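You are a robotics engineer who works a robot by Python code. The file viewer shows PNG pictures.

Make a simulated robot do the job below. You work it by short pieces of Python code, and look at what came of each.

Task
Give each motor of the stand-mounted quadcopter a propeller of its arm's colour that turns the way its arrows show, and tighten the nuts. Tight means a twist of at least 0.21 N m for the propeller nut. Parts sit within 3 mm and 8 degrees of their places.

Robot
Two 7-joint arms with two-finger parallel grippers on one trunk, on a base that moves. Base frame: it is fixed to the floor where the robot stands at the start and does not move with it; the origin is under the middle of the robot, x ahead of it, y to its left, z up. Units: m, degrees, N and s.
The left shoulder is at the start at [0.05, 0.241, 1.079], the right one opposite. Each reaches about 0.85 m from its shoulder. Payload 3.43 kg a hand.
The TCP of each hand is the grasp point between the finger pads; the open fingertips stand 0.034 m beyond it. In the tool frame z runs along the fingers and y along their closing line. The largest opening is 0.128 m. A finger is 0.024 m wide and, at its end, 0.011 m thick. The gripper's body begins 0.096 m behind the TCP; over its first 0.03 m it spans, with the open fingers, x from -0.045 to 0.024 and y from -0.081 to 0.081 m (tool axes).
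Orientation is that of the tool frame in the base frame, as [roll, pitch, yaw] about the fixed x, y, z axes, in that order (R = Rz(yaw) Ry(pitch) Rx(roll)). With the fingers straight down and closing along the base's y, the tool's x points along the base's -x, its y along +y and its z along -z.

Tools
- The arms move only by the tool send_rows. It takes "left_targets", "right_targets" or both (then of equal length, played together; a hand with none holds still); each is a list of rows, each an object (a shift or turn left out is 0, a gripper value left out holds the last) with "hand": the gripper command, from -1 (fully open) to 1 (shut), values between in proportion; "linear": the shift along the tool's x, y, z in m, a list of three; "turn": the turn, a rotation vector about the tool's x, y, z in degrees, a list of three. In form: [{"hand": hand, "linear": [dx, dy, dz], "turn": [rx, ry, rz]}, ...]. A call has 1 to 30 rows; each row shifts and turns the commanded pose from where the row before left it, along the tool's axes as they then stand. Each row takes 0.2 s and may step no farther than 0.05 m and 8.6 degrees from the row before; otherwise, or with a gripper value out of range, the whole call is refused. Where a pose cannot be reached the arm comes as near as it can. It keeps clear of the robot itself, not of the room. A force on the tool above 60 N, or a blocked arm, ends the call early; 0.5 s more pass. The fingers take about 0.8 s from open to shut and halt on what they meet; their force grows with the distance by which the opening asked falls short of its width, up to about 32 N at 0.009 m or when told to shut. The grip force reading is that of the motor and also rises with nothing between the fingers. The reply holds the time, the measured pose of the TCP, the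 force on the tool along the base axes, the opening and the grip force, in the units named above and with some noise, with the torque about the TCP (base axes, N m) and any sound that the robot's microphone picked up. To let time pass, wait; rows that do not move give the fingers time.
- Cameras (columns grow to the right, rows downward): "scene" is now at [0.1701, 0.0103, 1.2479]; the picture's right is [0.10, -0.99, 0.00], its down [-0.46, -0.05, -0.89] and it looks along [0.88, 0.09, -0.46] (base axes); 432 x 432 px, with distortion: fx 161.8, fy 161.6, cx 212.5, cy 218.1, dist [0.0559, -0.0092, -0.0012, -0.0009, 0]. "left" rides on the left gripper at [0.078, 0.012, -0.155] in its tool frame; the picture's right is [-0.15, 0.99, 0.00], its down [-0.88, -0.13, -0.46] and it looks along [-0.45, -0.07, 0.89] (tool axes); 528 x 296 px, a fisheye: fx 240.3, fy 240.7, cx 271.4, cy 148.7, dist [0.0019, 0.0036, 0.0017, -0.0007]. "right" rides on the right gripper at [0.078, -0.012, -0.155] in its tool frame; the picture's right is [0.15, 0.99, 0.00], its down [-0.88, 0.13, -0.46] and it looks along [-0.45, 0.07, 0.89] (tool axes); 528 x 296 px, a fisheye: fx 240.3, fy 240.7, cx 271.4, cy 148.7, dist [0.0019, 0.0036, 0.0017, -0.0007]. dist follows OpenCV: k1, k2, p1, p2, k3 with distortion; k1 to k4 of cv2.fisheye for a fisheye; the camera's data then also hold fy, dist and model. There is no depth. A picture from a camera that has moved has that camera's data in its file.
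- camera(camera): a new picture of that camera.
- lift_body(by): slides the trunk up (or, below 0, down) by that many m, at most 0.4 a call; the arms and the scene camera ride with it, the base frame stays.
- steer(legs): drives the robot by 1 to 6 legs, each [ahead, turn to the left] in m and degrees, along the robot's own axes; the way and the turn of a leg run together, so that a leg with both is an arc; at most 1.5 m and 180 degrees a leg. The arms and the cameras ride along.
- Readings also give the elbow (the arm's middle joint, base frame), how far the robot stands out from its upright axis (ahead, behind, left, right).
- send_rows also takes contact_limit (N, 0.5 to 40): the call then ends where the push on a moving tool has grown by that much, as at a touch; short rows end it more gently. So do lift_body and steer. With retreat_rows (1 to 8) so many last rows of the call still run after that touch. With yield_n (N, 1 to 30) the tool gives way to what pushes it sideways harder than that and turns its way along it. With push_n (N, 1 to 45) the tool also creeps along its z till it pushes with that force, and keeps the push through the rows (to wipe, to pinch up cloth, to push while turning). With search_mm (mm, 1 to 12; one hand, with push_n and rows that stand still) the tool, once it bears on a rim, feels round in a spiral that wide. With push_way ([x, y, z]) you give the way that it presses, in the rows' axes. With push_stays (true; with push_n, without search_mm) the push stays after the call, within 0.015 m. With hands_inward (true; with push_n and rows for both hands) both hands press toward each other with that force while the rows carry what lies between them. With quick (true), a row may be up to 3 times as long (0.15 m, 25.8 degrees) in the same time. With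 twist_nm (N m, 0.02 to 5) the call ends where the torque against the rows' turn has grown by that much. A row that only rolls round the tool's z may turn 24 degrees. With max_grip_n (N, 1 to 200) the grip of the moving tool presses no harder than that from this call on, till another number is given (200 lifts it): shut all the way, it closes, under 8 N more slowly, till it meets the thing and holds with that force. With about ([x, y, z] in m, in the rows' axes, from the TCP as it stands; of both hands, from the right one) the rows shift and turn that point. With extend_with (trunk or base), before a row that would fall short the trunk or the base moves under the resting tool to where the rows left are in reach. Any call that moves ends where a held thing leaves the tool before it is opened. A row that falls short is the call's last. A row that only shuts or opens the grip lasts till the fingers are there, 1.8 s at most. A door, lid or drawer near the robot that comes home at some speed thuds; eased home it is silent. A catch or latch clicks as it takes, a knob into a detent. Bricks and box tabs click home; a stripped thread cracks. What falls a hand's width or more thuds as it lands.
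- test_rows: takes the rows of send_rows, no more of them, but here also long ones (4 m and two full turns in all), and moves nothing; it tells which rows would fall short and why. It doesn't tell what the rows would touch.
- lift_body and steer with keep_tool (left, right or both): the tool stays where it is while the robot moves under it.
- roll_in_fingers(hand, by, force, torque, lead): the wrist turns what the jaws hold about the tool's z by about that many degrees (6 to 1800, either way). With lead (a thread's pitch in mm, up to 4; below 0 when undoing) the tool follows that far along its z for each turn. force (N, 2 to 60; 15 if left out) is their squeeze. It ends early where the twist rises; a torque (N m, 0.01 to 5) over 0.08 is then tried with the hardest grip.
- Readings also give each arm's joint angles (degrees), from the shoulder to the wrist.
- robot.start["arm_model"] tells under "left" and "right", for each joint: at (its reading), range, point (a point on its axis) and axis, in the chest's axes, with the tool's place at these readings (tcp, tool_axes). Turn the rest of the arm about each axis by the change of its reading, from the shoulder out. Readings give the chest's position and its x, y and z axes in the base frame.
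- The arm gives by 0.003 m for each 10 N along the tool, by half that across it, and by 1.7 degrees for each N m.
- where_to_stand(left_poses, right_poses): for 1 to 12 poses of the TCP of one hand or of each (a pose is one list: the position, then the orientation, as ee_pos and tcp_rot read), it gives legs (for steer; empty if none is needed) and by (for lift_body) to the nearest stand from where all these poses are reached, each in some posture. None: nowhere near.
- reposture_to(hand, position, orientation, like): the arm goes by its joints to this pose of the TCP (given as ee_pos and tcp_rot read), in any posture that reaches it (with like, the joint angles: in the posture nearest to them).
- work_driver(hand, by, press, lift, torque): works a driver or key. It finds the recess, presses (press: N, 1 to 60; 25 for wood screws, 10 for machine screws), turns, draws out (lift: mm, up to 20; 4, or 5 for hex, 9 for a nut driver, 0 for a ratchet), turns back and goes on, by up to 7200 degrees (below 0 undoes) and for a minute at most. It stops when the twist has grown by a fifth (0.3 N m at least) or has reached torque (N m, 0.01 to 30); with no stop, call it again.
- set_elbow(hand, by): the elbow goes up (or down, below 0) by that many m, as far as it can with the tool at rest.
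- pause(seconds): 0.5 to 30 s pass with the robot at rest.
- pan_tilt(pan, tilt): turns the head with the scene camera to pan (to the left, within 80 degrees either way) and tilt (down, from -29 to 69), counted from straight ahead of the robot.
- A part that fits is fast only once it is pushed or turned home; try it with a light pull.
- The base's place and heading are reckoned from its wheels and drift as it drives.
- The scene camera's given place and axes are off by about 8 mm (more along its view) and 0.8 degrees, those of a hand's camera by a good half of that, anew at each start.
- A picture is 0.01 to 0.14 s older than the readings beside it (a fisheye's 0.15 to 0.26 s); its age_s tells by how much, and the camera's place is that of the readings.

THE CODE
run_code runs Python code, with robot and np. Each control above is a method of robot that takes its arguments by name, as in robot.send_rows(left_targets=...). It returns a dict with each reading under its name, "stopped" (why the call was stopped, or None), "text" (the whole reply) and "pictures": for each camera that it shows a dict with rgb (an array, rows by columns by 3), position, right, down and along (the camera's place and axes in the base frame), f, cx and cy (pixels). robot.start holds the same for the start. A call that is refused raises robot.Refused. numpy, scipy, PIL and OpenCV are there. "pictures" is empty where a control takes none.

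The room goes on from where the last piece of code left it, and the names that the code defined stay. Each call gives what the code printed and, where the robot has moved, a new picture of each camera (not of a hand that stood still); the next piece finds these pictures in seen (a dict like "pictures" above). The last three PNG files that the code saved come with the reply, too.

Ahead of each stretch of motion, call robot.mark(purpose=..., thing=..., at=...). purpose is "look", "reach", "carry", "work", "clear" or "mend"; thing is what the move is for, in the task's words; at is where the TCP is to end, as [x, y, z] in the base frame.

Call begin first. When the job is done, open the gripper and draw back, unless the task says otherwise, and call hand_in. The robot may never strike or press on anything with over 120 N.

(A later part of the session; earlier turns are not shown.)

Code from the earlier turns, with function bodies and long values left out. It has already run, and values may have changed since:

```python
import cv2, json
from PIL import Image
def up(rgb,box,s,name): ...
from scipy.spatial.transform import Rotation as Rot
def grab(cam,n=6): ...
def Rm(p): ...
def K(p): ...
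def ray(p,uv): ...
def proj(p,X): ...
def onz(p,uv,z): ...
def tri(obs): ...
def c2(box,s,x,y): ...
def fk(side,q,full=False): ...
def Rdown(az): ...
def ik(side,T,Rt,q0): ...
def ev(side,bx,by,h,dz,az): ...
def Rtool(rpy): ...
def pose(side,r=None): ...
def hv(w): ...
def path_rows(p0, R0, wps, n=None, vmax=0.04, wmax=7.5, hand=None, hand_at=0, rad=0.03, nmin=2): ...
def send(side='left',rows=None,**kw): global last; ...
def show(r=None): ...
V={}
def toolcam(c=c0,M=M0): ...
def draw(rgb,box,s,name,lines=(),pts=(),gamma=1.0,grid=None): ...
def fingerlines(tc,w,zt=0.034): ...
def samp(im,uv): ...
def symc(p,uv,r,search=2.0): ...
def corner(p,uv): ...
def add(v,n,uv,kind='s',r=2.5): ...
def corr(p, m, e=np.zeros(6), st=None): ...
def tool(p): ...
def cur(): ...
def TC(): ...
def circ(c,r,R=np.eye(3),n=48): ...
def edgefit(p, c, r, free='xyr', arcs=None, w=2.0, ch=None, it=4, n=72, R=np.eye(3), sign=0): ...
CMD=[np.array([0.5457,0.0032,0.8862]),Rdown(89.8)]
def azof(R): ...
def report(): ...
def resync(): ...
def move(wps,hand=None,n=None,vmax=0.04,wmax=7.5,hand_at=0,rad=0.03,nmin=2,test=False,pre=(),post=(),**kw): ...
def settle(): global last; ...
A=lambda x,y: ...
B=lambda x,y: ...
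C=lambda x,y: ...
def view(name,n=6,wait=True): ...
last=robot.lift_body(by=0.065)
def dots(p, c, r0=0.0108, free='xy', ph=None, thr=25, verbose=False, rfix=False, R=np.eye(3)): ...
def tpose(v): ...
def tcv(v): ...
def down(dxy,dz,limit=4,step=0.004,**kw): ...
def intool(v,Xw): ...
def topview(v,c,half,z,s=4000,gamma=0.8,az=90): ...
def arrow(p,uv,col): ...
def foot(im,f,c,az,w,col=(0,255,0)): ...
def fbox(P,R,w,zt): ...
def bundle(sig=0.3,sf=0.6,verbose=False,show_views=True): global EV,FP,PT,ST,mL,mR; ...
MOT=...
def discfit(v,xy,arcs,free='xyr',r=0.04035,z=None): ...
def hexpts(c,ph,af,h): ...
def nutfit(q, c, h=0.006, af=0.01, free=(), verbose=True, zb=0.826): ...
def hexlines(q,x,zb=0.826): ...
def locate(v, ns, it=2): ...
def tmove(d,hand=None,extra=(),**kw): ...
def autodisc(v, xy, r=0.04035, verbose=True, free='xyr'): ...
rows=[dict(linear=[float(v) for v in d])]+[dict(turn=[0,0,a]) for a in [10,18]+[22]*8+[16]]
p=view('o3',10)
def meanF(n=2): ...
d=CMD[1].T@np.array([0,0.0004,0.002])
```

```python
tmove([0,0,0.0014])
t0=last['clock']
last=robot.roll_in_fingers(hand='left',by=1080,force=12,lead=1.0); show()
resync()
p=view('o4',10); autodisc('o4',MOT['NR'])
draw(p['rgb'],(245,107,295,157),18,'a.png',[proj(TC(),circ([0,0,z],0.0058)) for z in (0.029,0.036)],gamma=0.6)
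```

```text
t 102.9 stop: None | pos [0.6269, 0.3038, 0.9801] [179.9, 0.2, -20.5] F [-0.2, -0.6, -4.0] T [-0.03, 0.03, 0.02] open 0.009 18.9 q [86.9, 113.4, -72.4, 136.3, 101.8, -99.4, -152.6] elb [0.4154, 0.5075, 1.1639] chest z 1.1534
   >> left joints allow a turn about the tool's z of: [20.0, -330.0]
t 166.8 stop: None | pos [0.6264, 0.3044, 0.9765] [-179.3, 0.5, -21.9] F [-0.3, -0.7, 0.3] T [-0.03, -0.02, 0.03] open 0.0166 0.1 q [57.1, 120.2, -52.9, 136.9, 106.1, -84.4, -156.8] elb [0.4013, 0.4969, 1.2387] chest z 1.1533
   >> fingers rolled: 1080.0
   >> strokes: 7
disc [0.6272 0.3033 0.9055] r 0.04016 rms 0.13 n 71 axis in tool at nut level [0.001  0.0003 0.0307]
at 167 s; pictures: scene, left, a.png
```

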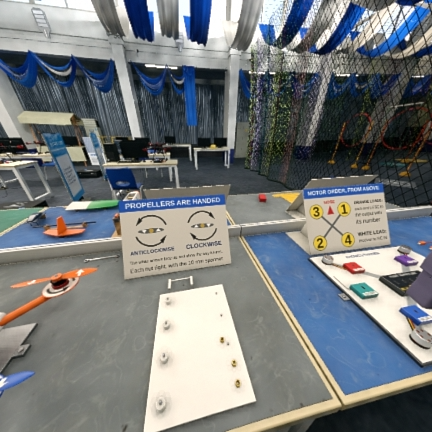

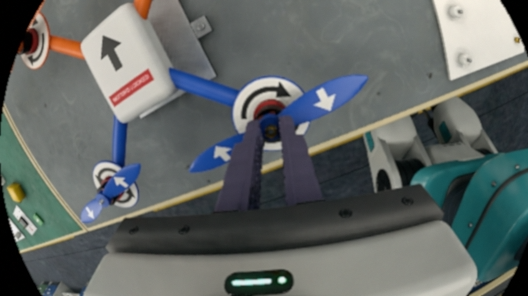

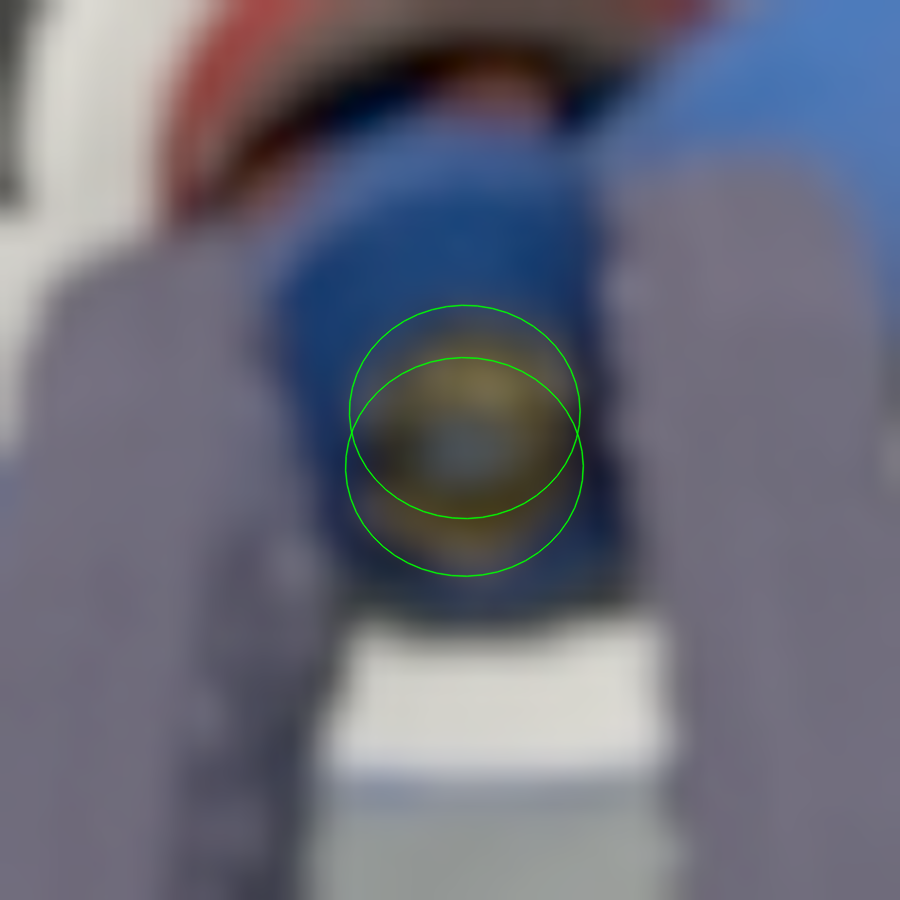

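```python
def rollrows(a,dz=0.0,vmax=23.9):
    n=int(np.ceil(abs(a)/vmax+0.6)); w=np.ones(n)
    if n>=4: w[0]=w[-1]=0.7
    w=w/w.sum()
    return [dict(turn=[0,0,float(a*k)],**({'linear':[0,0,float(dz*k)]} if dz else {})) for k in w]
print(robot.test_rows(left_targets=rollrows(-300,0.0008))['text'],[round(r['turn'][2],1) for r in rollrows(-300)])
P,R=tpose('o4'); cc,r=autodisc('o4',MOT['NR']); print(P,np.degrees(R[:2,2]),azof(R),CMD)
```

```text
every row is in reach [-15.7, -22.4, -22.4, -22.4, -22.4, -22.4, -22.4, -22.4, -22.4, -22.4, -22.4, -22.4, -22.4, -15.7]
disc [0.6272 0.3033 0.9055] r 0.04016 rms 0.13 n 71 axis in tool at nut level [0.001  0.0003 0.0307]
[0.6264 0.3036 0.9762] [-0.1384  0.8036] 338.16598623319425 [array([0.6264, 0.3036, 0.9762]), array([[ 0.9285, -0.3712, -0.0017],
       [-0.3712, -0.9285,  0.0137],
       [-0.0066, -0.0121, -0.9999]])]
at 167 s; pictures: scene
```

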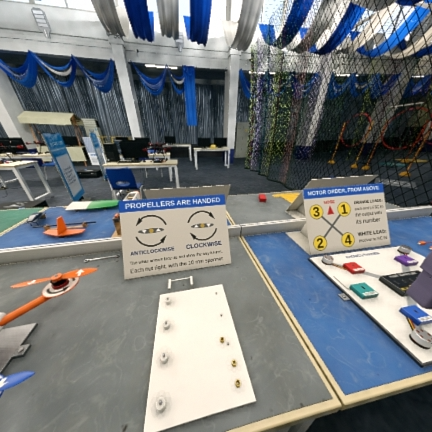

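```python
def truerow(v,cc,dz=0.0,daz=0.0,f=1.0):
    P,R=tpose(v); Rt=Rdown(azof(R)+daz)
    d=np.array([cc[0]-P[0],cc[1]-P[1],-dz])
    rv=np.degrees(Rot.from_matrix(R.T@Rt).as_rotvec())
    CMD[0]=CMD[0]+d; CMD[1]=Rt
    return dict(linear=[float(x) for x in R.T@d],turn=[float(x) for x in rv])
def stroke(a=300,pre=(),lead=0.001,grip=10,tw=0.08,openafter=True):
    dz=lead*a/360
    send('left',list(pre)+rollrows(-a)+[dict(hand=1.0)],max_grip_n=grip)
    w=last['left_opening']
    if last['stopped']: return False
    send('left',rollrows(a,dz),twist_nm=tw)
    ok=not last['stopped']
    if ok:
        CMD[0]=CMD[0]-[0,0,dz]
        if openafter: send('left',[dict(hand=hv(0.018))])
    return ok
ok=stroke(300,pre=[truerow('o4',cc)])
report()
p=view('o5',10); autodisc('o5',MOT['NR'])
draw(p['rgb'],(245,107,295,157),18,'a.png',[proj(TC(),circ([0,0,z],0.0058)) for z in (0.029,0.036)],gamma=0.6)
```

```text
t 171.6 stop: None | pos [0.6262, 0.3017, 0.9778] [-179.9, -0.1, -81.4] F [-1.2, -0.5, -0.2] T [-0.02, 0.0, 0.0] open 0.0094 14.8 q [34.2, 133.4, -43.0, 136.8, 115.4, -65.6, 135.6] elb [0.3971, 0.4523, 1.3294] chest z 1.1536
   >> left joints allow a turn about the tool's z of: [310.0, -50.0]
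t 174.8 stop: None | pos [0.6266, 0.3037, 0.9766] [179.9, 0.1, -22.0] F [1.0, 2.4, 0.8] T [0.09, -0.01, 0.03] open 0.0094 14.2 q [65.3, 118.1, -57.7, 136.4, 105.2, -88.7, -156.7] elb [0.4033, 0.5023, 1.2134] chest z 1.1486
   >> left joints allow a turn about the tool's z of: [10.0, -340.0]
t 175.5 stop: None | pos [0.6277, 0.302, 0.9758] [179.9, 0.0, -21.6] F [-0.1, 0.2, 0.6] T [0.02, -0.03, 0.01] open 0.0183 0.2 q [65.2, 118.0, -57.6, 136.6, 105.3, -88.6, -156.1] elb [0.4033, 0.5023, 1.2134] chest z 1.1486
   >> left joints allow a turn about the tool's z of: [10.0, -340.0]
   cam pose [0.6265 0.3014 0.9759] - CMD mm [-0.7 -1.9  0.5] read-CMD [ 0.5 -1.3  0.4] tilt [-0.06 -0.12] az 338.3
disc [0.6273 0.3036 0.9055] r 0.04018 rms 0.08 n 70 axis in tool at nut level [-0.0002 -0.001   0.0301]
at 176 s; pictures: scene, a.png
```

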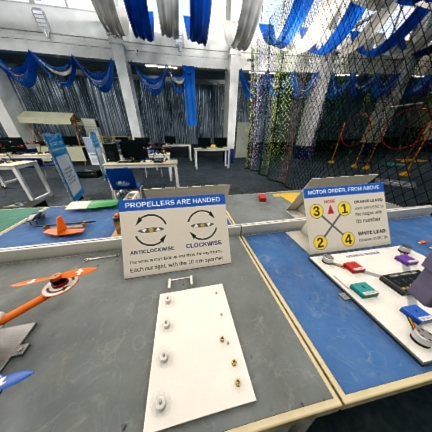

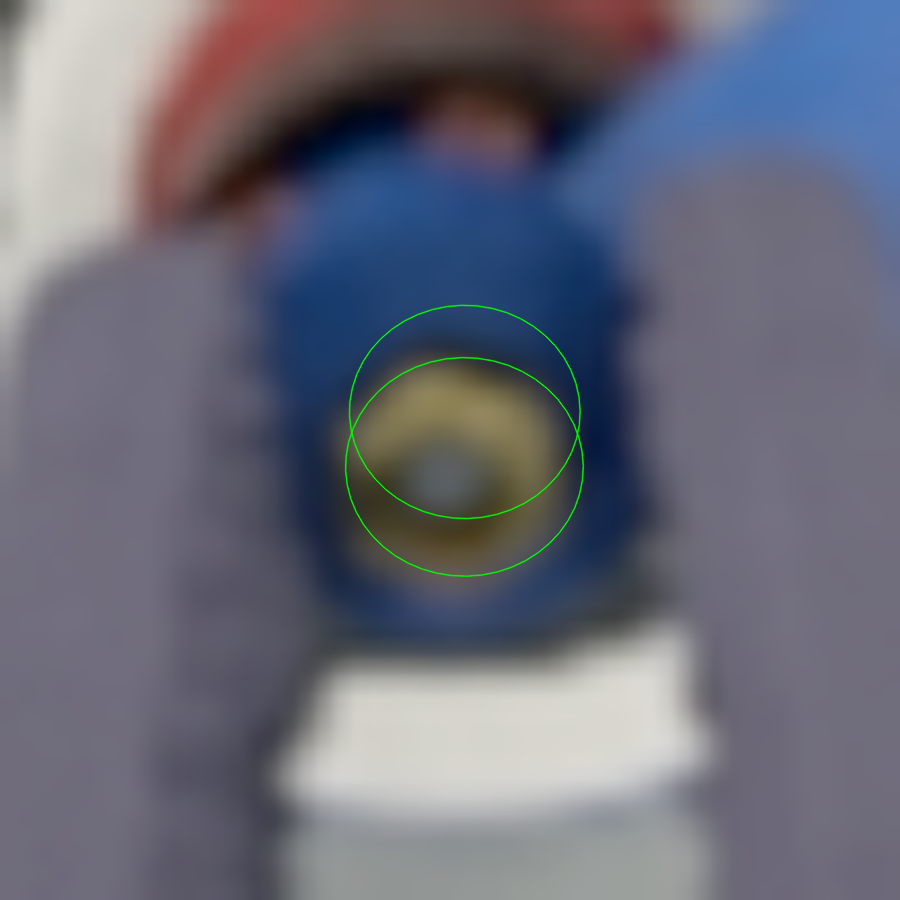

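```python
def nutshot(v,name='a.png',m='NR'):
    p=view(v,10); cc,r=autodisc(v,MOT[m])
    q=corr(p,mL)
    draw(p['rgb'],(245,107,295,157),18,name,[(proj(q,circ([cc[0],cc[1],z],0.0058)),c) for z,c in ((0.9375,(0,255,0)),(0.9445,(255,0,0)))],gamma=0.6)
    return cc
cc,r=autodisc('o5',MOT['NR'],verbose=False)
P,R=tpose('o5'); c_half=P[:2]+0.6*(cc[:2]-P[:2])
ok=stroke(300,pre=[truerow('o5',c_half)],lead=0.0006)
if ok: ok=stroke(300,lead=0.0006)
if not ok: resync()
cc=nutshot('o6')
```

```text
t 180.5 stop: None | pos [0.6259, 0.3021, 0.976] [-180.0, -0.1, -81.8] F [0.2, -0.3, -0.2] T [-0.01, 0.02, -0.02] open 0.0096 18.6 q [35.4, 132.7, -43.5, 136.8, 114.8, -66.5, 135.6] elb [0.3957, 0.4557, 1.324] chest z 1.1518
   >> left joints allow a turn about the tool's z of: [310.0, -40.0]
t 182.9 stop: stopped in row 10 (left hand): the torque grew by the amount asked; the commanded pose is now the measured one | pos [0.626, 0.3035, 0.9745] [-180.0, 0.2, 93.0] F [-1.4, 0.7, 0.4] T [0.03, 0.03, 0.06] open 0.0097 8.6 q [57.8, 121.0, -54.5, 136.9, 106.1, -83.1, -43.1] elb [0.3974, 0.4985, 1.2422] chest z 1.1531
   >> left joints allow a turn about the tool's z of: [130.0, -230.0]
   >> stopped in row 10 (left hand): the torque grew by the amount asked; the commanded pose is now the measured one
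disc [0.6258 0.3037 0.9055] r 0.04017 rms 0.06 n 70 axis in tool at nut level [0.0005 0.0001 0.0291]
at 183 s; pictures: scene, left, a.png
```

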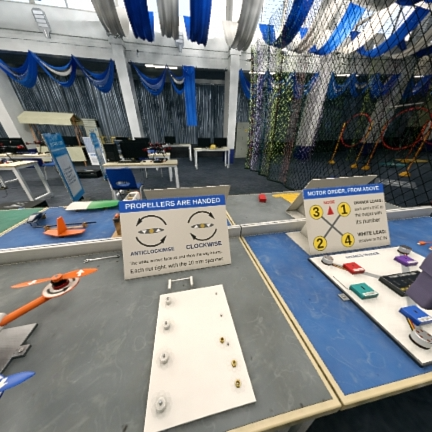

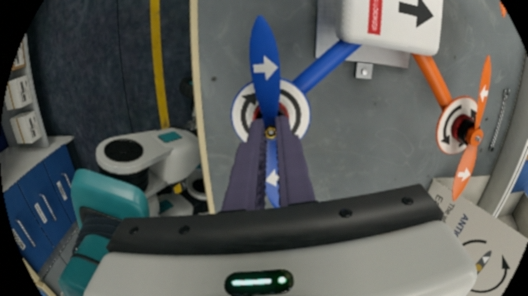

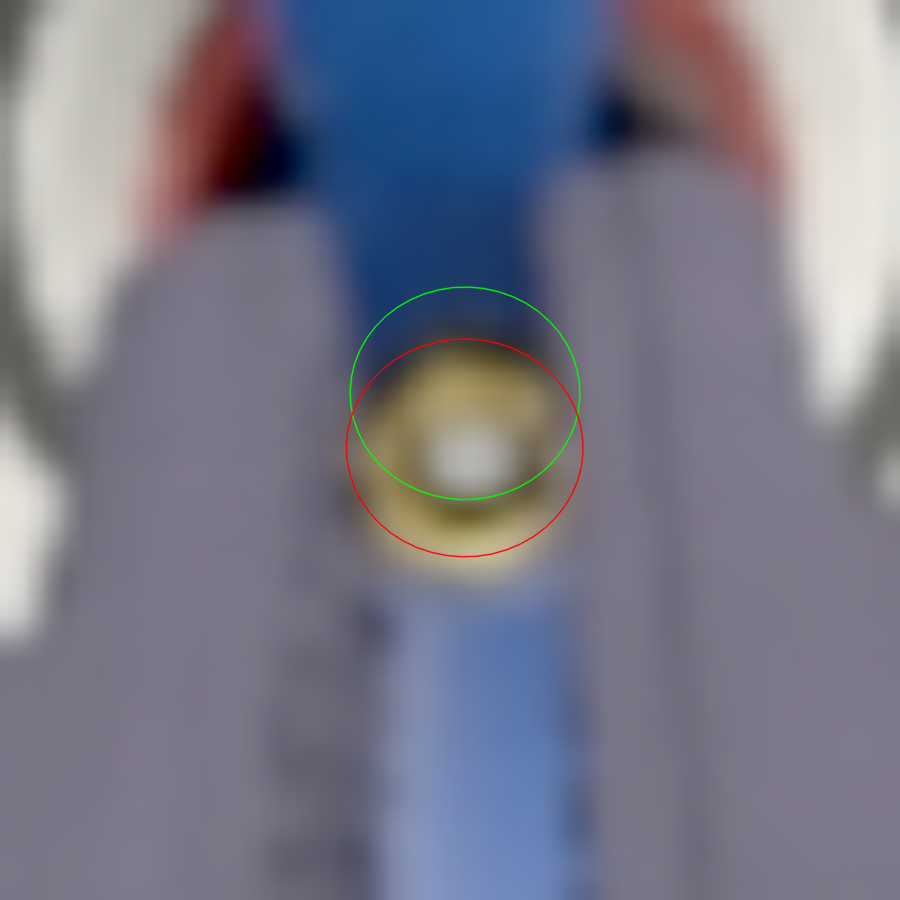

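```python
send('left',[dict(hand=1.0)],max_grip_n=200)
F,T=meanF(2); print(F,T)
send('left',[dict(turn=[0,0,2.5])]*24,twist_nm=float(max(0.28-T[2],0.05)))
F,T=meanF(4); print('held',F,T,last['left_opening'],last['left_grip_force']); resync()
```

```text
t 183.9 stop: None | pos [0.626, 0.3035, 0.9745] [-179.9, 0.2, 93.1] F [-0.2, 0.9, -0.9] T [-0.06, 0.01, 0.09] open 0.0092 31.9 q [57.7, 120.9, -54.4, 136.8, 106.2, -83.1, -42.9] elb [0.4, 0.4942, 1.2425] chest z 1.153
   >> left joints allow a turn about the tool's z of: [130.0, -230.0]
[ 0.15  0.25 -0.05] [-0.05  0.    0.12]
t 190.4 stop: None | pos [0.6261, 0.3032, 0.9746] [-179.9, -0.1, 33.1] F [0.0, -0.6, 0.8] T [-0.01, -0.01, 0.1] open 0.0095 32.3 q [62.5, 119.1, -56.8, 136.9, 105.1, -86.5, -101.7] elb [0.3968, 0.4986, 1.2252] chest z 1.1525
   >> left joints allow a turn about the tool's z of: [70.0, -290.0]
held [0.475 0.45  0.2  ] [-0.0175  0.005   0.0425] 0.0094 31.4
at 192 s; pictures: scene, left
```

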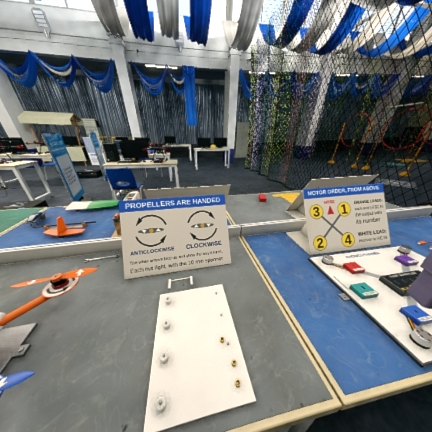

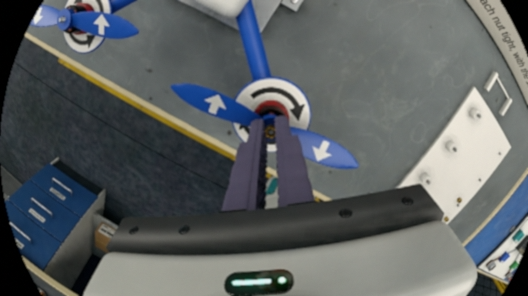

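```python
def step(a,n=1,still=2,**kw):
    global last
    last=robot.send_rows(left_targets=[dict(turn=[0,0,a/n])]*n+[dict(turn=[0,0,0])]*still,**kw)
    print('az',last['left_tcp_rot'][2],'T',last['left_wrist_torque'],'F',last['left_wrist_force'],'open',last['left_opening'],last['left_grip_force'],last['stopped'],[l for l in last['text'].split('\n') if not l.startswith(('clock','left','right','trunk','robot x','stands','chest','head'))])
    return last['left_wrist_torque'][2]
for i in range(6):
    T=step(5,1)
    if T>0.26: break
resync()
cc=nutshot('o7')
```

```text
az 28.2 T [-0.06, -0.04, 0.15] F [1.9, -1.1, 0.3] open 0.0094 32.5 None []
az 23.4 T [-0.03, 0.01, 0.19] F [0.0, 0.4, 0.2] open 0.0099 32.0 None []
az 18.3 T [0.0, -0.01, 0.15] F [0.3, -0.1, 0.7] open 0.0102 32.4 None []
az 13.3 T [0.02, -0.02, 0.1] F [-0.5, 0.1, 0.9] open 0.01 31.9 None []
az 8.1 T [-0.03, 0.0, 0.05] F [0.7, 0.8, 2.9] open 0.0103 32.8 None []
az 2.9 T [-0.05, -0.04, 0.08] F [-0.8, -2.4, 0.3] open 0.0104 32.4 None []
disc [0.6272 0.3027 0.9055] r 0.04016 rms 0.08 n 60 axis in tool at nut level [0.0008 0.0003 0.0294]
at 198 s; pictures: scene, left, a.png
```

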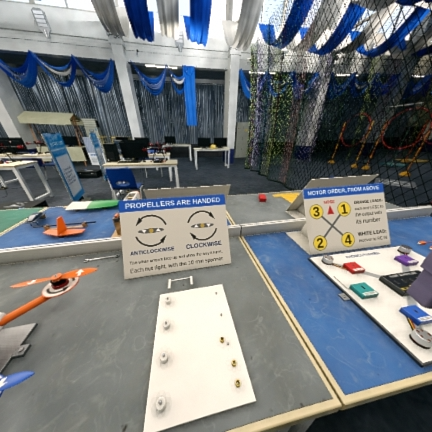

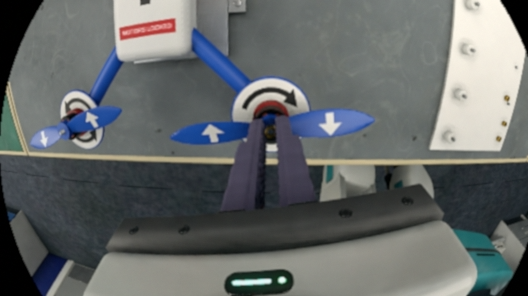

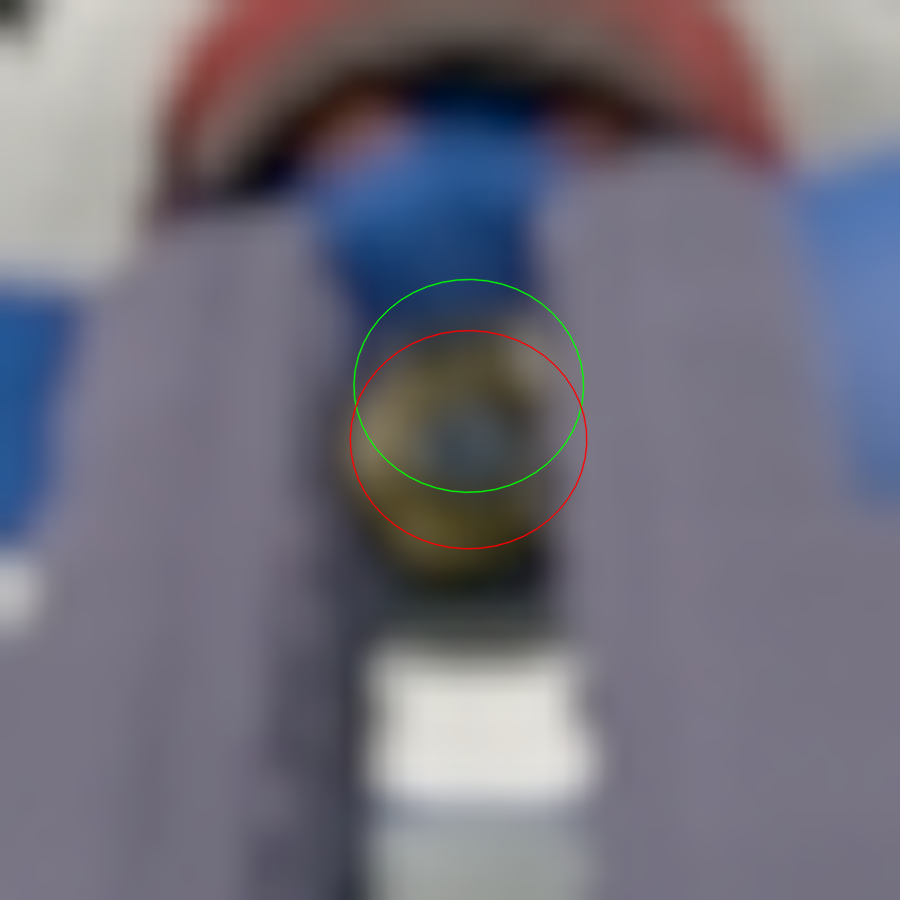

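```python
HEX=dict(NR=3.1)
draw(V['d4']['rgb'],(385,45,445,160),9,'a.png',gamma=0.9)
draw(V['d1']['rgb'],(390,35,450,145),9,'b.png',gamma=0.9)
for v,a,b in (('d4',(415,66),(406,143)),('d1',(421,54),(412,127))):
    q=corr(V[v],mL); print(v,onz(q,a,0.824),onz(q,b,0.824))
im,f=topview('d4',(1.10,0.26),0.12,0.824,s=4200)
for x in np.arange(1.0,1.22,0.02):
    u=f([x,0.3])[0]; cv2.line(im,(int(u[0]),0),(int(u[0]),15),(255,0,255),1); cv2.putText(im,'%.2f'%x,(int(u[0])-18,30),0,0.45,(255,0,255))
for y in np.arange(0.16,0.38,0.02):
    u=f([1,y])[0]; cv2.line(im,(0,int(u[1])),(15,int(u[1])),(255,0,255),1); cv2.putText(im,'%.2f'%y,(18,int(u[1])+4),0,0.45,(255,0,255))
Image.fromarray(im).save('c.png')
```

```text
d4 [1.0845 0.2976 0.824 ] [1.0763 0.1763 0.824 ]
d1 [1.0862 0.2969 0.824 ] [1.0748 0.1744 0.824 ]
at 198 s; pictures: a.png, b.png, c.png
```

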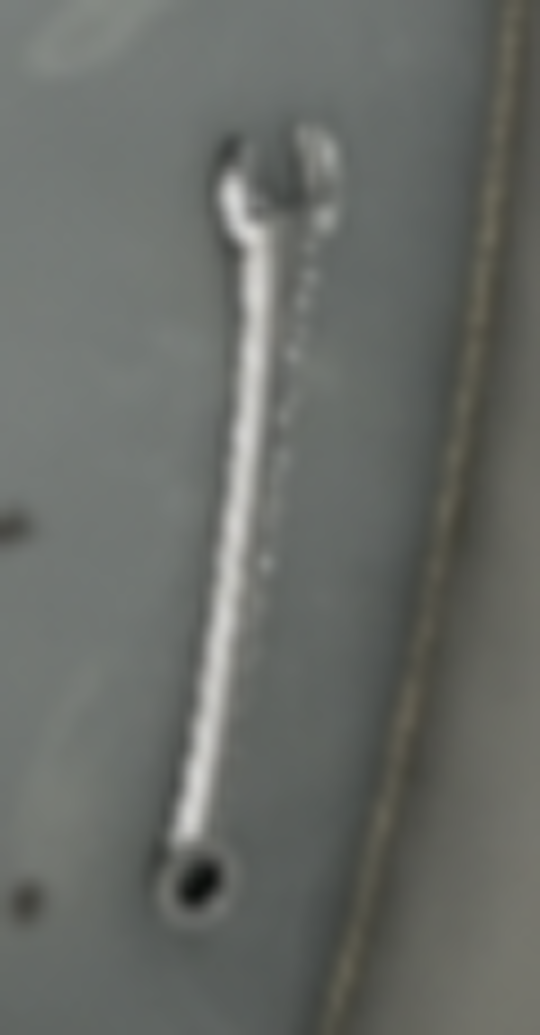

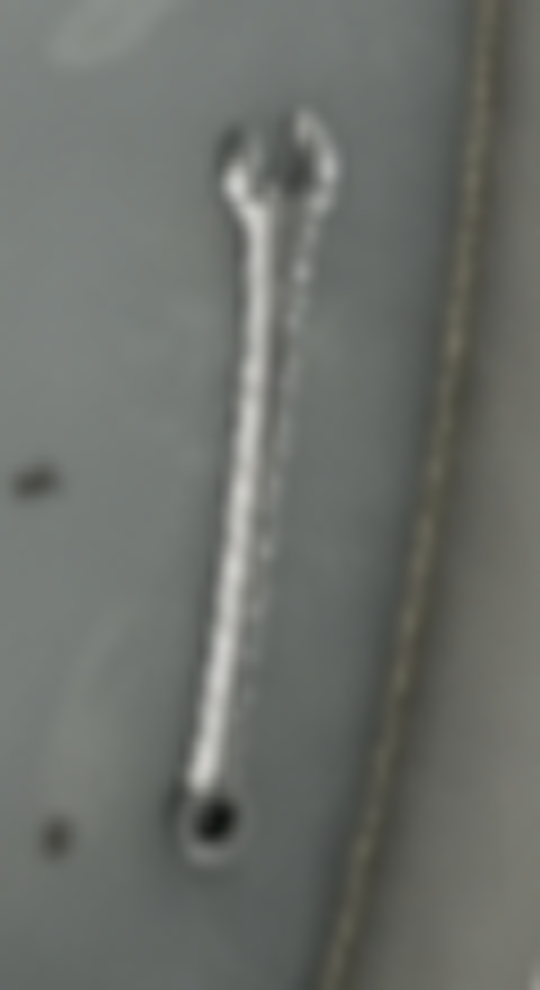

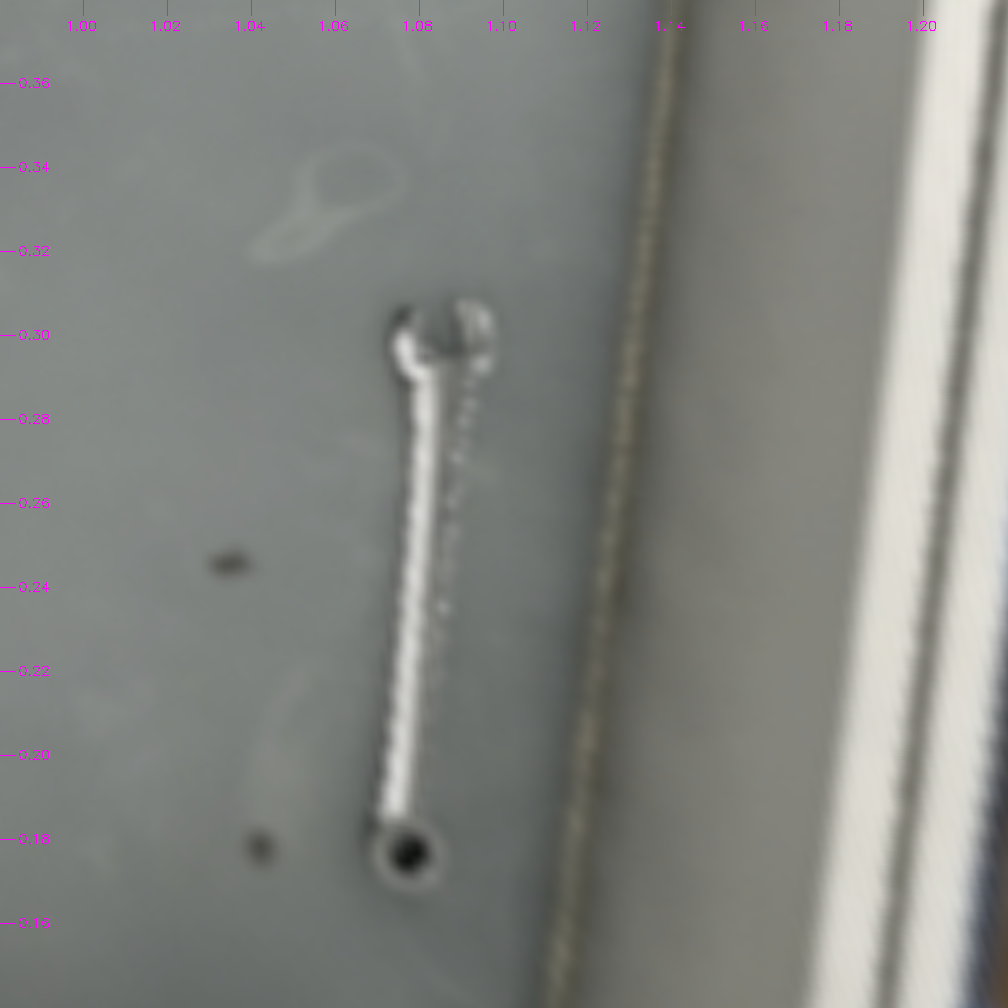

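```python
robot.mark(purpose="clear",thing="propeller nut",at=[CMD[0][0],CMD[0][1],1.0])
send('left',[dict(hand=hv(0.024))])
view('o8',10)
n3=PT['N3'].copy()
robot.mark(purpose="reach",thing="propeller nut",at=[n3[0],n3[1],0.8625])
x,y,z=CMD[0]; a0=azof(CMD[1])
move([([x,y,1.003],a0),([0.655,0.15,1.0],20),([n3[0],n3[1],0.915],46.2),([n3[0],n3[1],0.872],46.2)],rad=0.03,vmax=0.042)
p=view('p1',10); q=corr(p,mL)
draw(p['rgb'],(230,85,320,160),12,'a.png',fingerlines(TC(),last['left_opening']),[proj(q,n3)],gamma=0.8)
draw(V['o8']['rgb'],(245,107,295,157),18,'b.png',gamma=0.6)
```

```text
t 198.3 stop: None | pos [0.626, 0.3034, 0.9746] [180.0, -0.1, 2.9] F [0.0, 0.5, 0.7] T [-0.03, 0.0, 0.03] open 0.0244 0.1 q [64.3, 118.7, -58.0, 136.8, 104.8, -87.3, -132.0] elb [0.4006, 0.5028, 1.2193] chest z 1.1525
   >> left joints allow a turn about the tool's z of: [40.0, -320.0]
t 202.2 stop: None | pos [0.6115, -0.1494, 0.8719] [-180.0, 0.0, 46.2] F [-0.2, 0.4, 0.2] T [0.01, 0.03, -0.04] open 0.0244 0.1 q [79.8, 16.1, -84.4, 102.6, 81.0, -94.8, -24.3] elb [0.6943, 0.1382, 1.0851] chest z 1.1387
   >> left joints allow a turn about the tool's z of: [140.0, -200.0]
   cam pose [ 0.6116 -0.1498  0.8728] - CMD mm [-1.2 -0.3  0.8] read-CMD [-1.3  0.2 -0.1] tilt [0.06 0.01] az 46.2
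at 203 s; pictures: scene, left, a.png, b.png
```

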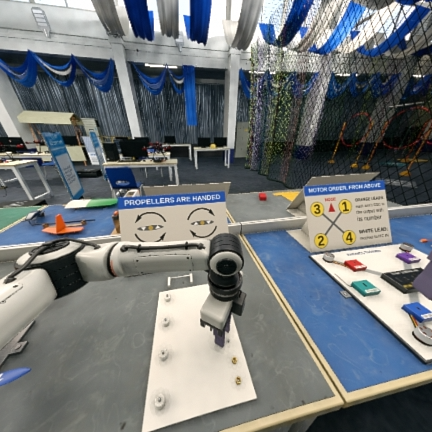

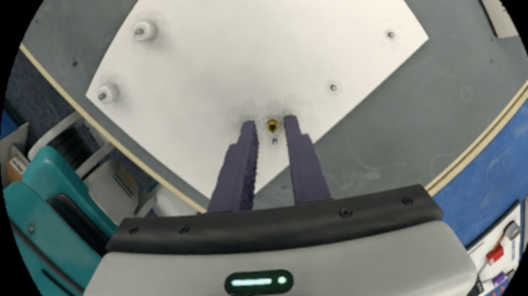

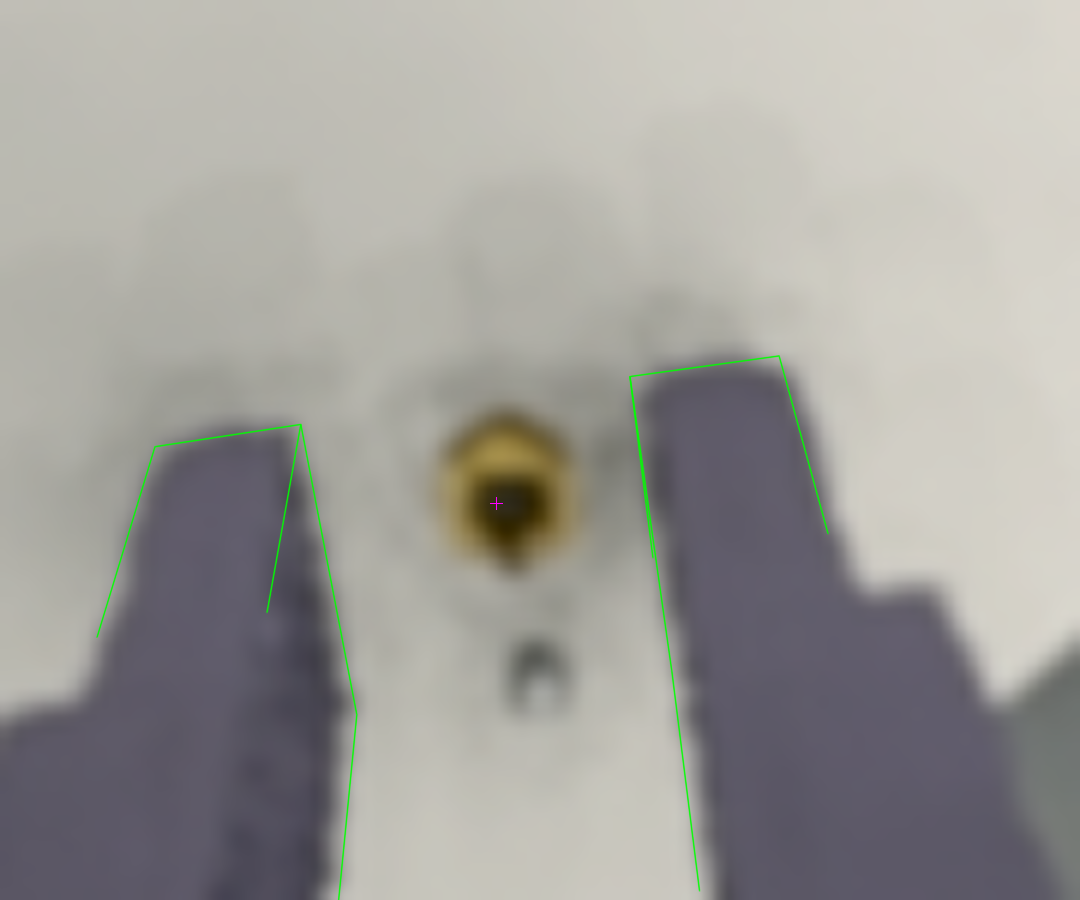

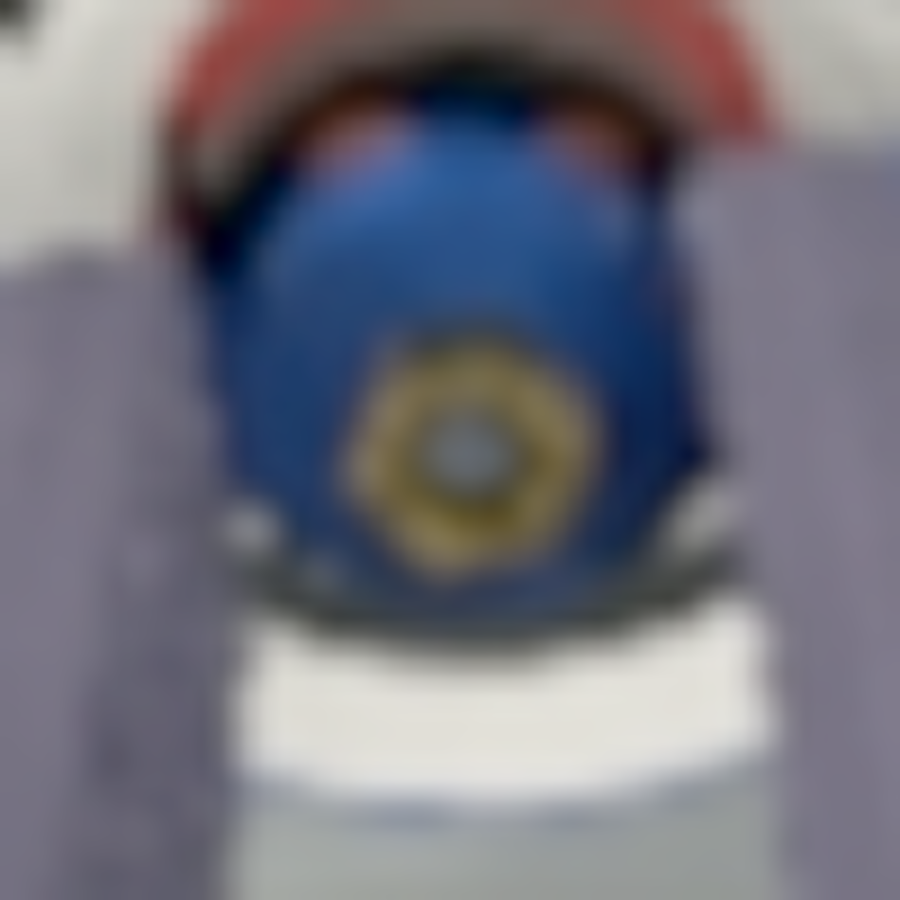

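```python
def nutpos(v,n,ref):
    locate(v,ref)
    q=corr(V[v],mL,EV[v]); x=nutfit(q,PT[n],h=0.0075,af=0.0104)
    pp=dict(V[v]);pp['rgb']=V[v]['rgb'][...,2:3]
    s=onz(q,symc(pp,proj(q,[x[0],x[1],0.830]),7.5,1),0.830)
    print('in tool: hexfit',intool(v,[x[0],x[1],0.830]),'sym',intool(v,s))
    return np.array([x[0],x[1]]),s[:2],x[2]
nutpos('n2','N4',['N4','N3','pin3','pin4'])
a,b,ph=nutpos('p1','N3',['N3','pin4','pin5','mc2'])
P,R=tpose('p1'); c=(a+b)/2
move([(CMD[0]+[c[0]-P[0],c[1]-P[1],0.8625-P[2]],46.2)],vmax=0.01)
view('p2',10); a,b,ph=nutpos('p2','N3',['N3','pin4','pin5','mc2'])
draw(V['p2']['rgb'],(240,100,300,160),16,'a.png',fingerlines(TC(),last['left_opening']),[proj(TC(),[0,0,0.0325])],gamma=0.8)
```

```text
locate n2 [ 0.3 -0.2  0.5] [-0.01 -0.05  0.07] res [-0.1  0.1  0.1  0.  -0.2 -0.1  0.2 -0.1] TCP [ 0.6965 -0.1673  0.8628]
nut [ 0.6968 -0.166 ] flat az 54.5 af 0.0104 h 0.0075 blur 1.08 cost 693.5
in tool: hexfit [-0.0007  0.001   0.0328] sym [-0.0005  0.0009  0.0328]
locate p1 [-0.9  0.2  0.5] [-0.1   0.04 -0.22] res [-0.4 -0.   0.6  0.3 -0.1 -0.1  0.  -0.1] TCP [ 0.6112 -0.1492  0.8727]
nut [ 0.613  -0.1497] flat az 21.5 af 0.0103 h 0.0075 blur 1.12 cost 594.8
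in tool: hexfit [0.0009 0.0016 0.0427] sym [0.0009 0.0017 0.0427]
t 203.7 stop: None | pos [0.6154, -0.1509, 0.8618] [-180.0, 0.0, 46.1] F [1.2, -0.7, 0.5] T [-0.01, -0.01, -0.03] open 0.0244 0.0 q [78.7, 16.3, -85.2, 101.9, 79.7, -93.8, -25.1] elb [0.6919, 0.1375, 1.0796] chest z 1.1392
   >> left joints allow a turn about the tool's z of: [140.0, -200.0]
   cam pose [ 0.6138 -0.1502  0.8614] - CMD mm [-0.8 -0.  -0.4] read-CMD [ 0.8 -0.7 -0. ] tilt [-0.05 -0.08] az 46.2
locate p2 [-0.6  0.6  0.1] [-0.1   0.01 -0.25] res [-0.2  0.   0.5  0.5 -0.2 -0.2  0.1 -0.1] TCP [ 0.614  -0.1498  0.8619]
nut [ 0.6129 -0.1497] flat az 22.8 af 0.0103 h 0.0075 blur 1.06 cost 651.0
in tool: hexfit [-0.0006 -0.0009  0.0319] sym [-0.0006 -0.0009  0.0319]
at 204 s; pictures: scene, left, a.png
```

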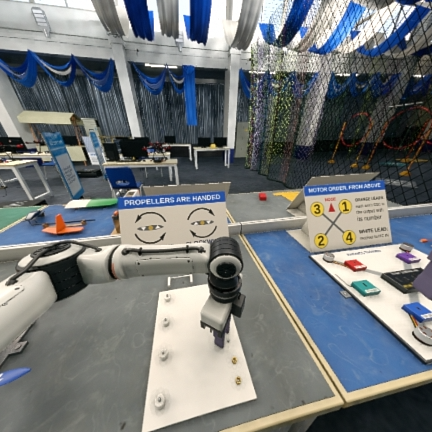

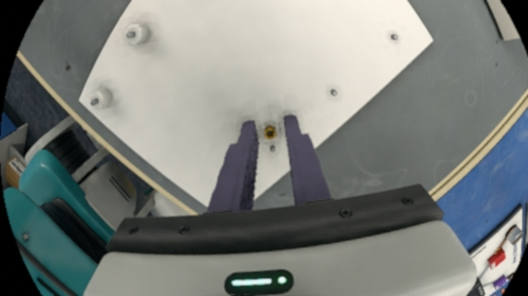

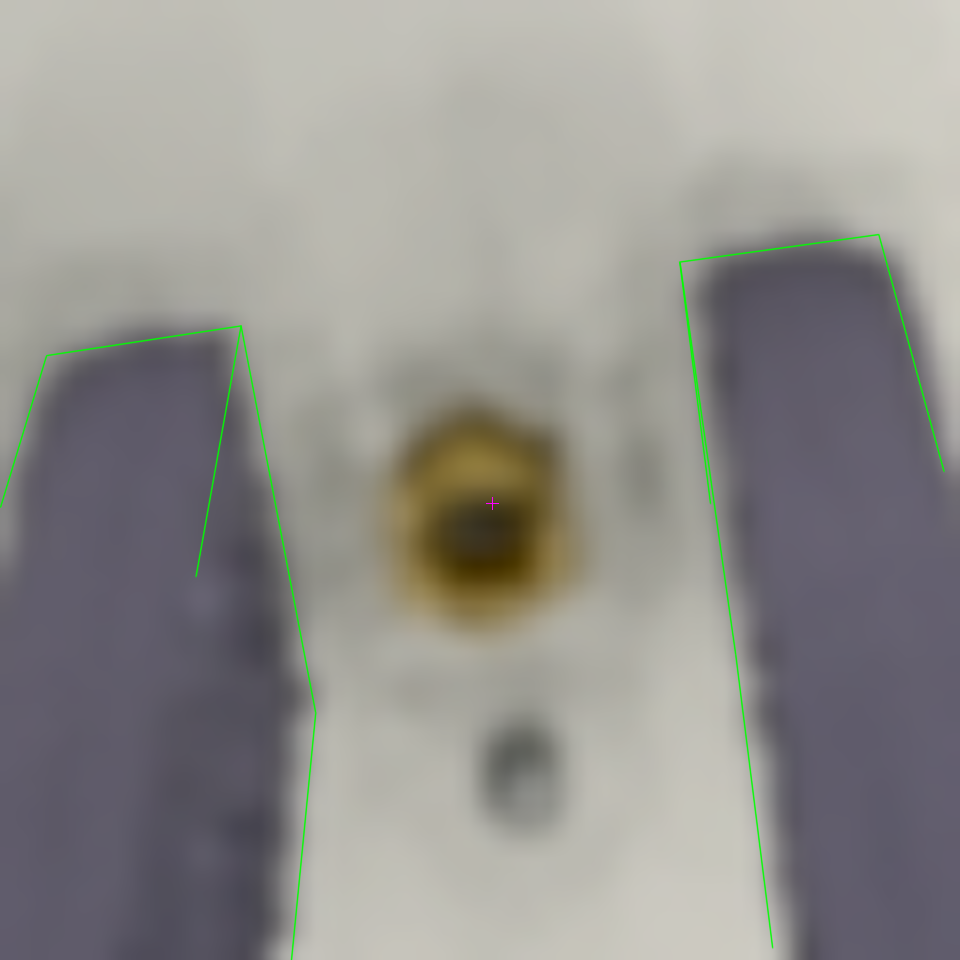

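```python
tmove([-0.0007,-0.0008,0.0],extra=[dict(hand=1.0)],max_grip_n=18)
assert 0.0082<last['left_opening']<0.0108
MOT['FR']=np.array([0.8745,0.2735])
robot.mark(purpose="carry",thing="propeller nut",at=[*MOT['FR'],0.98])
x,y,z=CMD[0]
move([([x,y,0.895],46.2),([0.70,0.0,0.995],125),([0.84,0.21,1.003],205),([*MOT['FR'],0.999],226),([*MOT['FR'],0.9865],226)],rad=0.02,vmax=0.04,wmax=8.3)
p=view('q1',10); cc,r=autodisc('q1',MOT['FR'])
draw(p['rgb'],(215,55,325,165),7,'a.png',[proj(corr(p,mL),circ(cc,r))],gamma=0.8)
draw(p['rgb'],(255,117,285,147),25,'b.png',[proj(TC(),hexpts([0,0,z],90,0.010,0)[[0,1,2,3,4,5,0]]) for z in (0.028,0.036)],gamma=0.6)
```

```text
t 205.7 stop: None | pos [0.613, -0.1491, 0.8622] [-180.0, 0.0, 46.1] F [-0.1, 0.0, 0.4] T [-0.02, -0.03, 0.01] open 0.0095 18.4 q [78.7, 16.2, -85.2, 102.2, 79.7, -93.8, -24.8] elb [0.6952, 0.1402, 1.0779] chest z 1.1392
   >> left joints allow a turn about the tool's z of: [140.0, -200.0]
t 211.2 stop: None | pos [0.8745, 0.2741, 0.9873] [179.8, 0.0, -134.1] F [0.5, -0.4, 0.1] T [-0.03, 0.01, -0.03] open 0.0095 18.9 q [95.3, 71.1, -81.5, 79.8, 89.1, -103.7, 78.5] elb [0.6187, 0.4149, 1.153] chest z 1.138
   >> left joints allow a turn about the tool's z of: [250.0, -90.0]
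   cam pose [0.8753 0.2744 0.9854] - CMD mm [ 0.8  0.9 -1.1] read-CMD [0.  0.6 0.8] tilt [-0.08  0.31] az 225.9
disc [0.8745 0.2736 0.9055] r 0.04052 rms 0.13 n 68 axis in tool at nut level [ 0.0003 -0.0001  0.041 ]
at 212 s; pictures: scene, left, a.png, b.png
```

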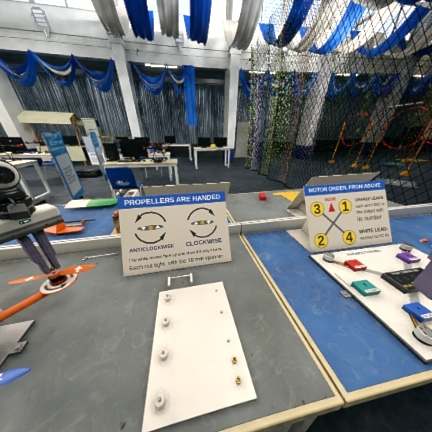

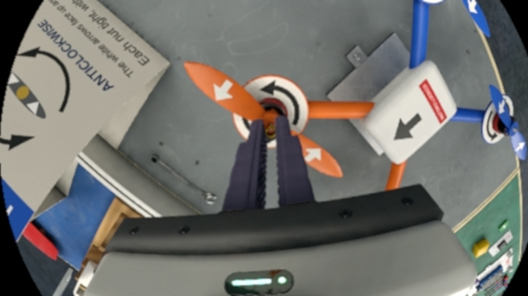

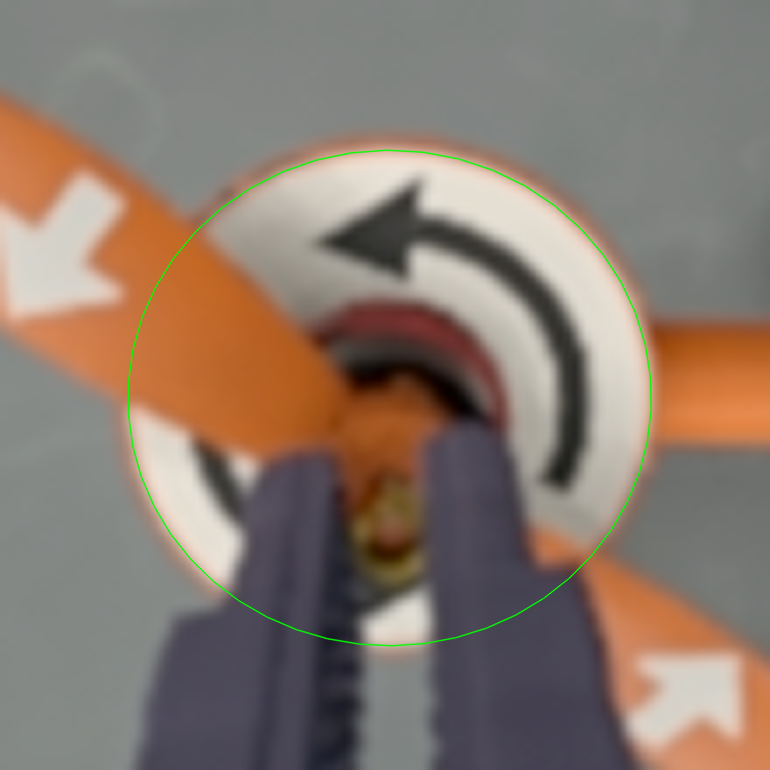

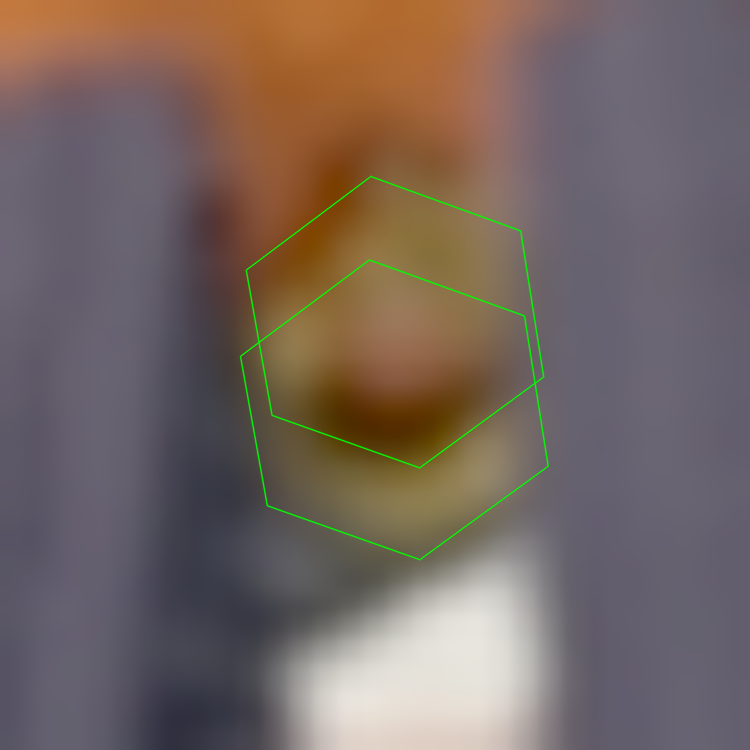

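```python
d=CMD[1]@np.array([-0.0004,-0.0001,0])
down(d[:2],0.012,limit=3,step=0.002)
p=view('q2',10); show(); autodisc('q2',MOT['FR']); print(tpose('q2')[0])
draw(p['rgb'],(245,107,295,157),14,'a.png',gamma=0.6)
```

```text
t 213.4 stop: stopped in row 6 (left hand): the force on the tool changed by as much as was asked; the commanded pose now lies on the row's line, as far along as the tool got | pos [0.8743, 0.2741, 0.9803] [179.8, 0.2, -134.3] F [-0.2, 0.2, 0.2] T [0.01, -0.01, -0.01] open 0.0095 19.0 q [94.5, 71.2, -81.5, 79.9, 89.0, -103.0, 78.4] elb [0.6156, 0.4151, 1.1499] chest z 1.138
   >> left joints allow a turn about the tool's z of: [250.0, -90.0]
   >> stopped in row 6 (left hand): the force on the tool changed by as much as was asked; the commanded pose now lies on the row's line, as far along as the tool got
   cam pose [0.8749 0.2733 0.9807] - CMD mm [ 0.  -0.4  6.2] read-CMD [-0.5  0.4  5.8] tilt [0.01 0.34] az 225.8
t 214.0 stop: None | pos [0.8743, 0.2741, 0.9803] [179.8, 0.2, -134.3] F [0.4, 0.4, 0.0] T [0.0, -0.01, -0.01] open 0.0095 17.7 q [94.5, 71.2, -81.5, 79.9, 89.0, -103.0, 78.4] elb [0.6156, 0.4151, 1.1499] chest z 1.138
disc [0.8737 0.2732 0.9055] r 0.04042 rms 0.11 n 70 axis in tool at nut level [0.0012 0.0003 0.035 ]
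[0.8747 0.2737 0.9805]
at 214 s; pictures: scene, left, a.png
```

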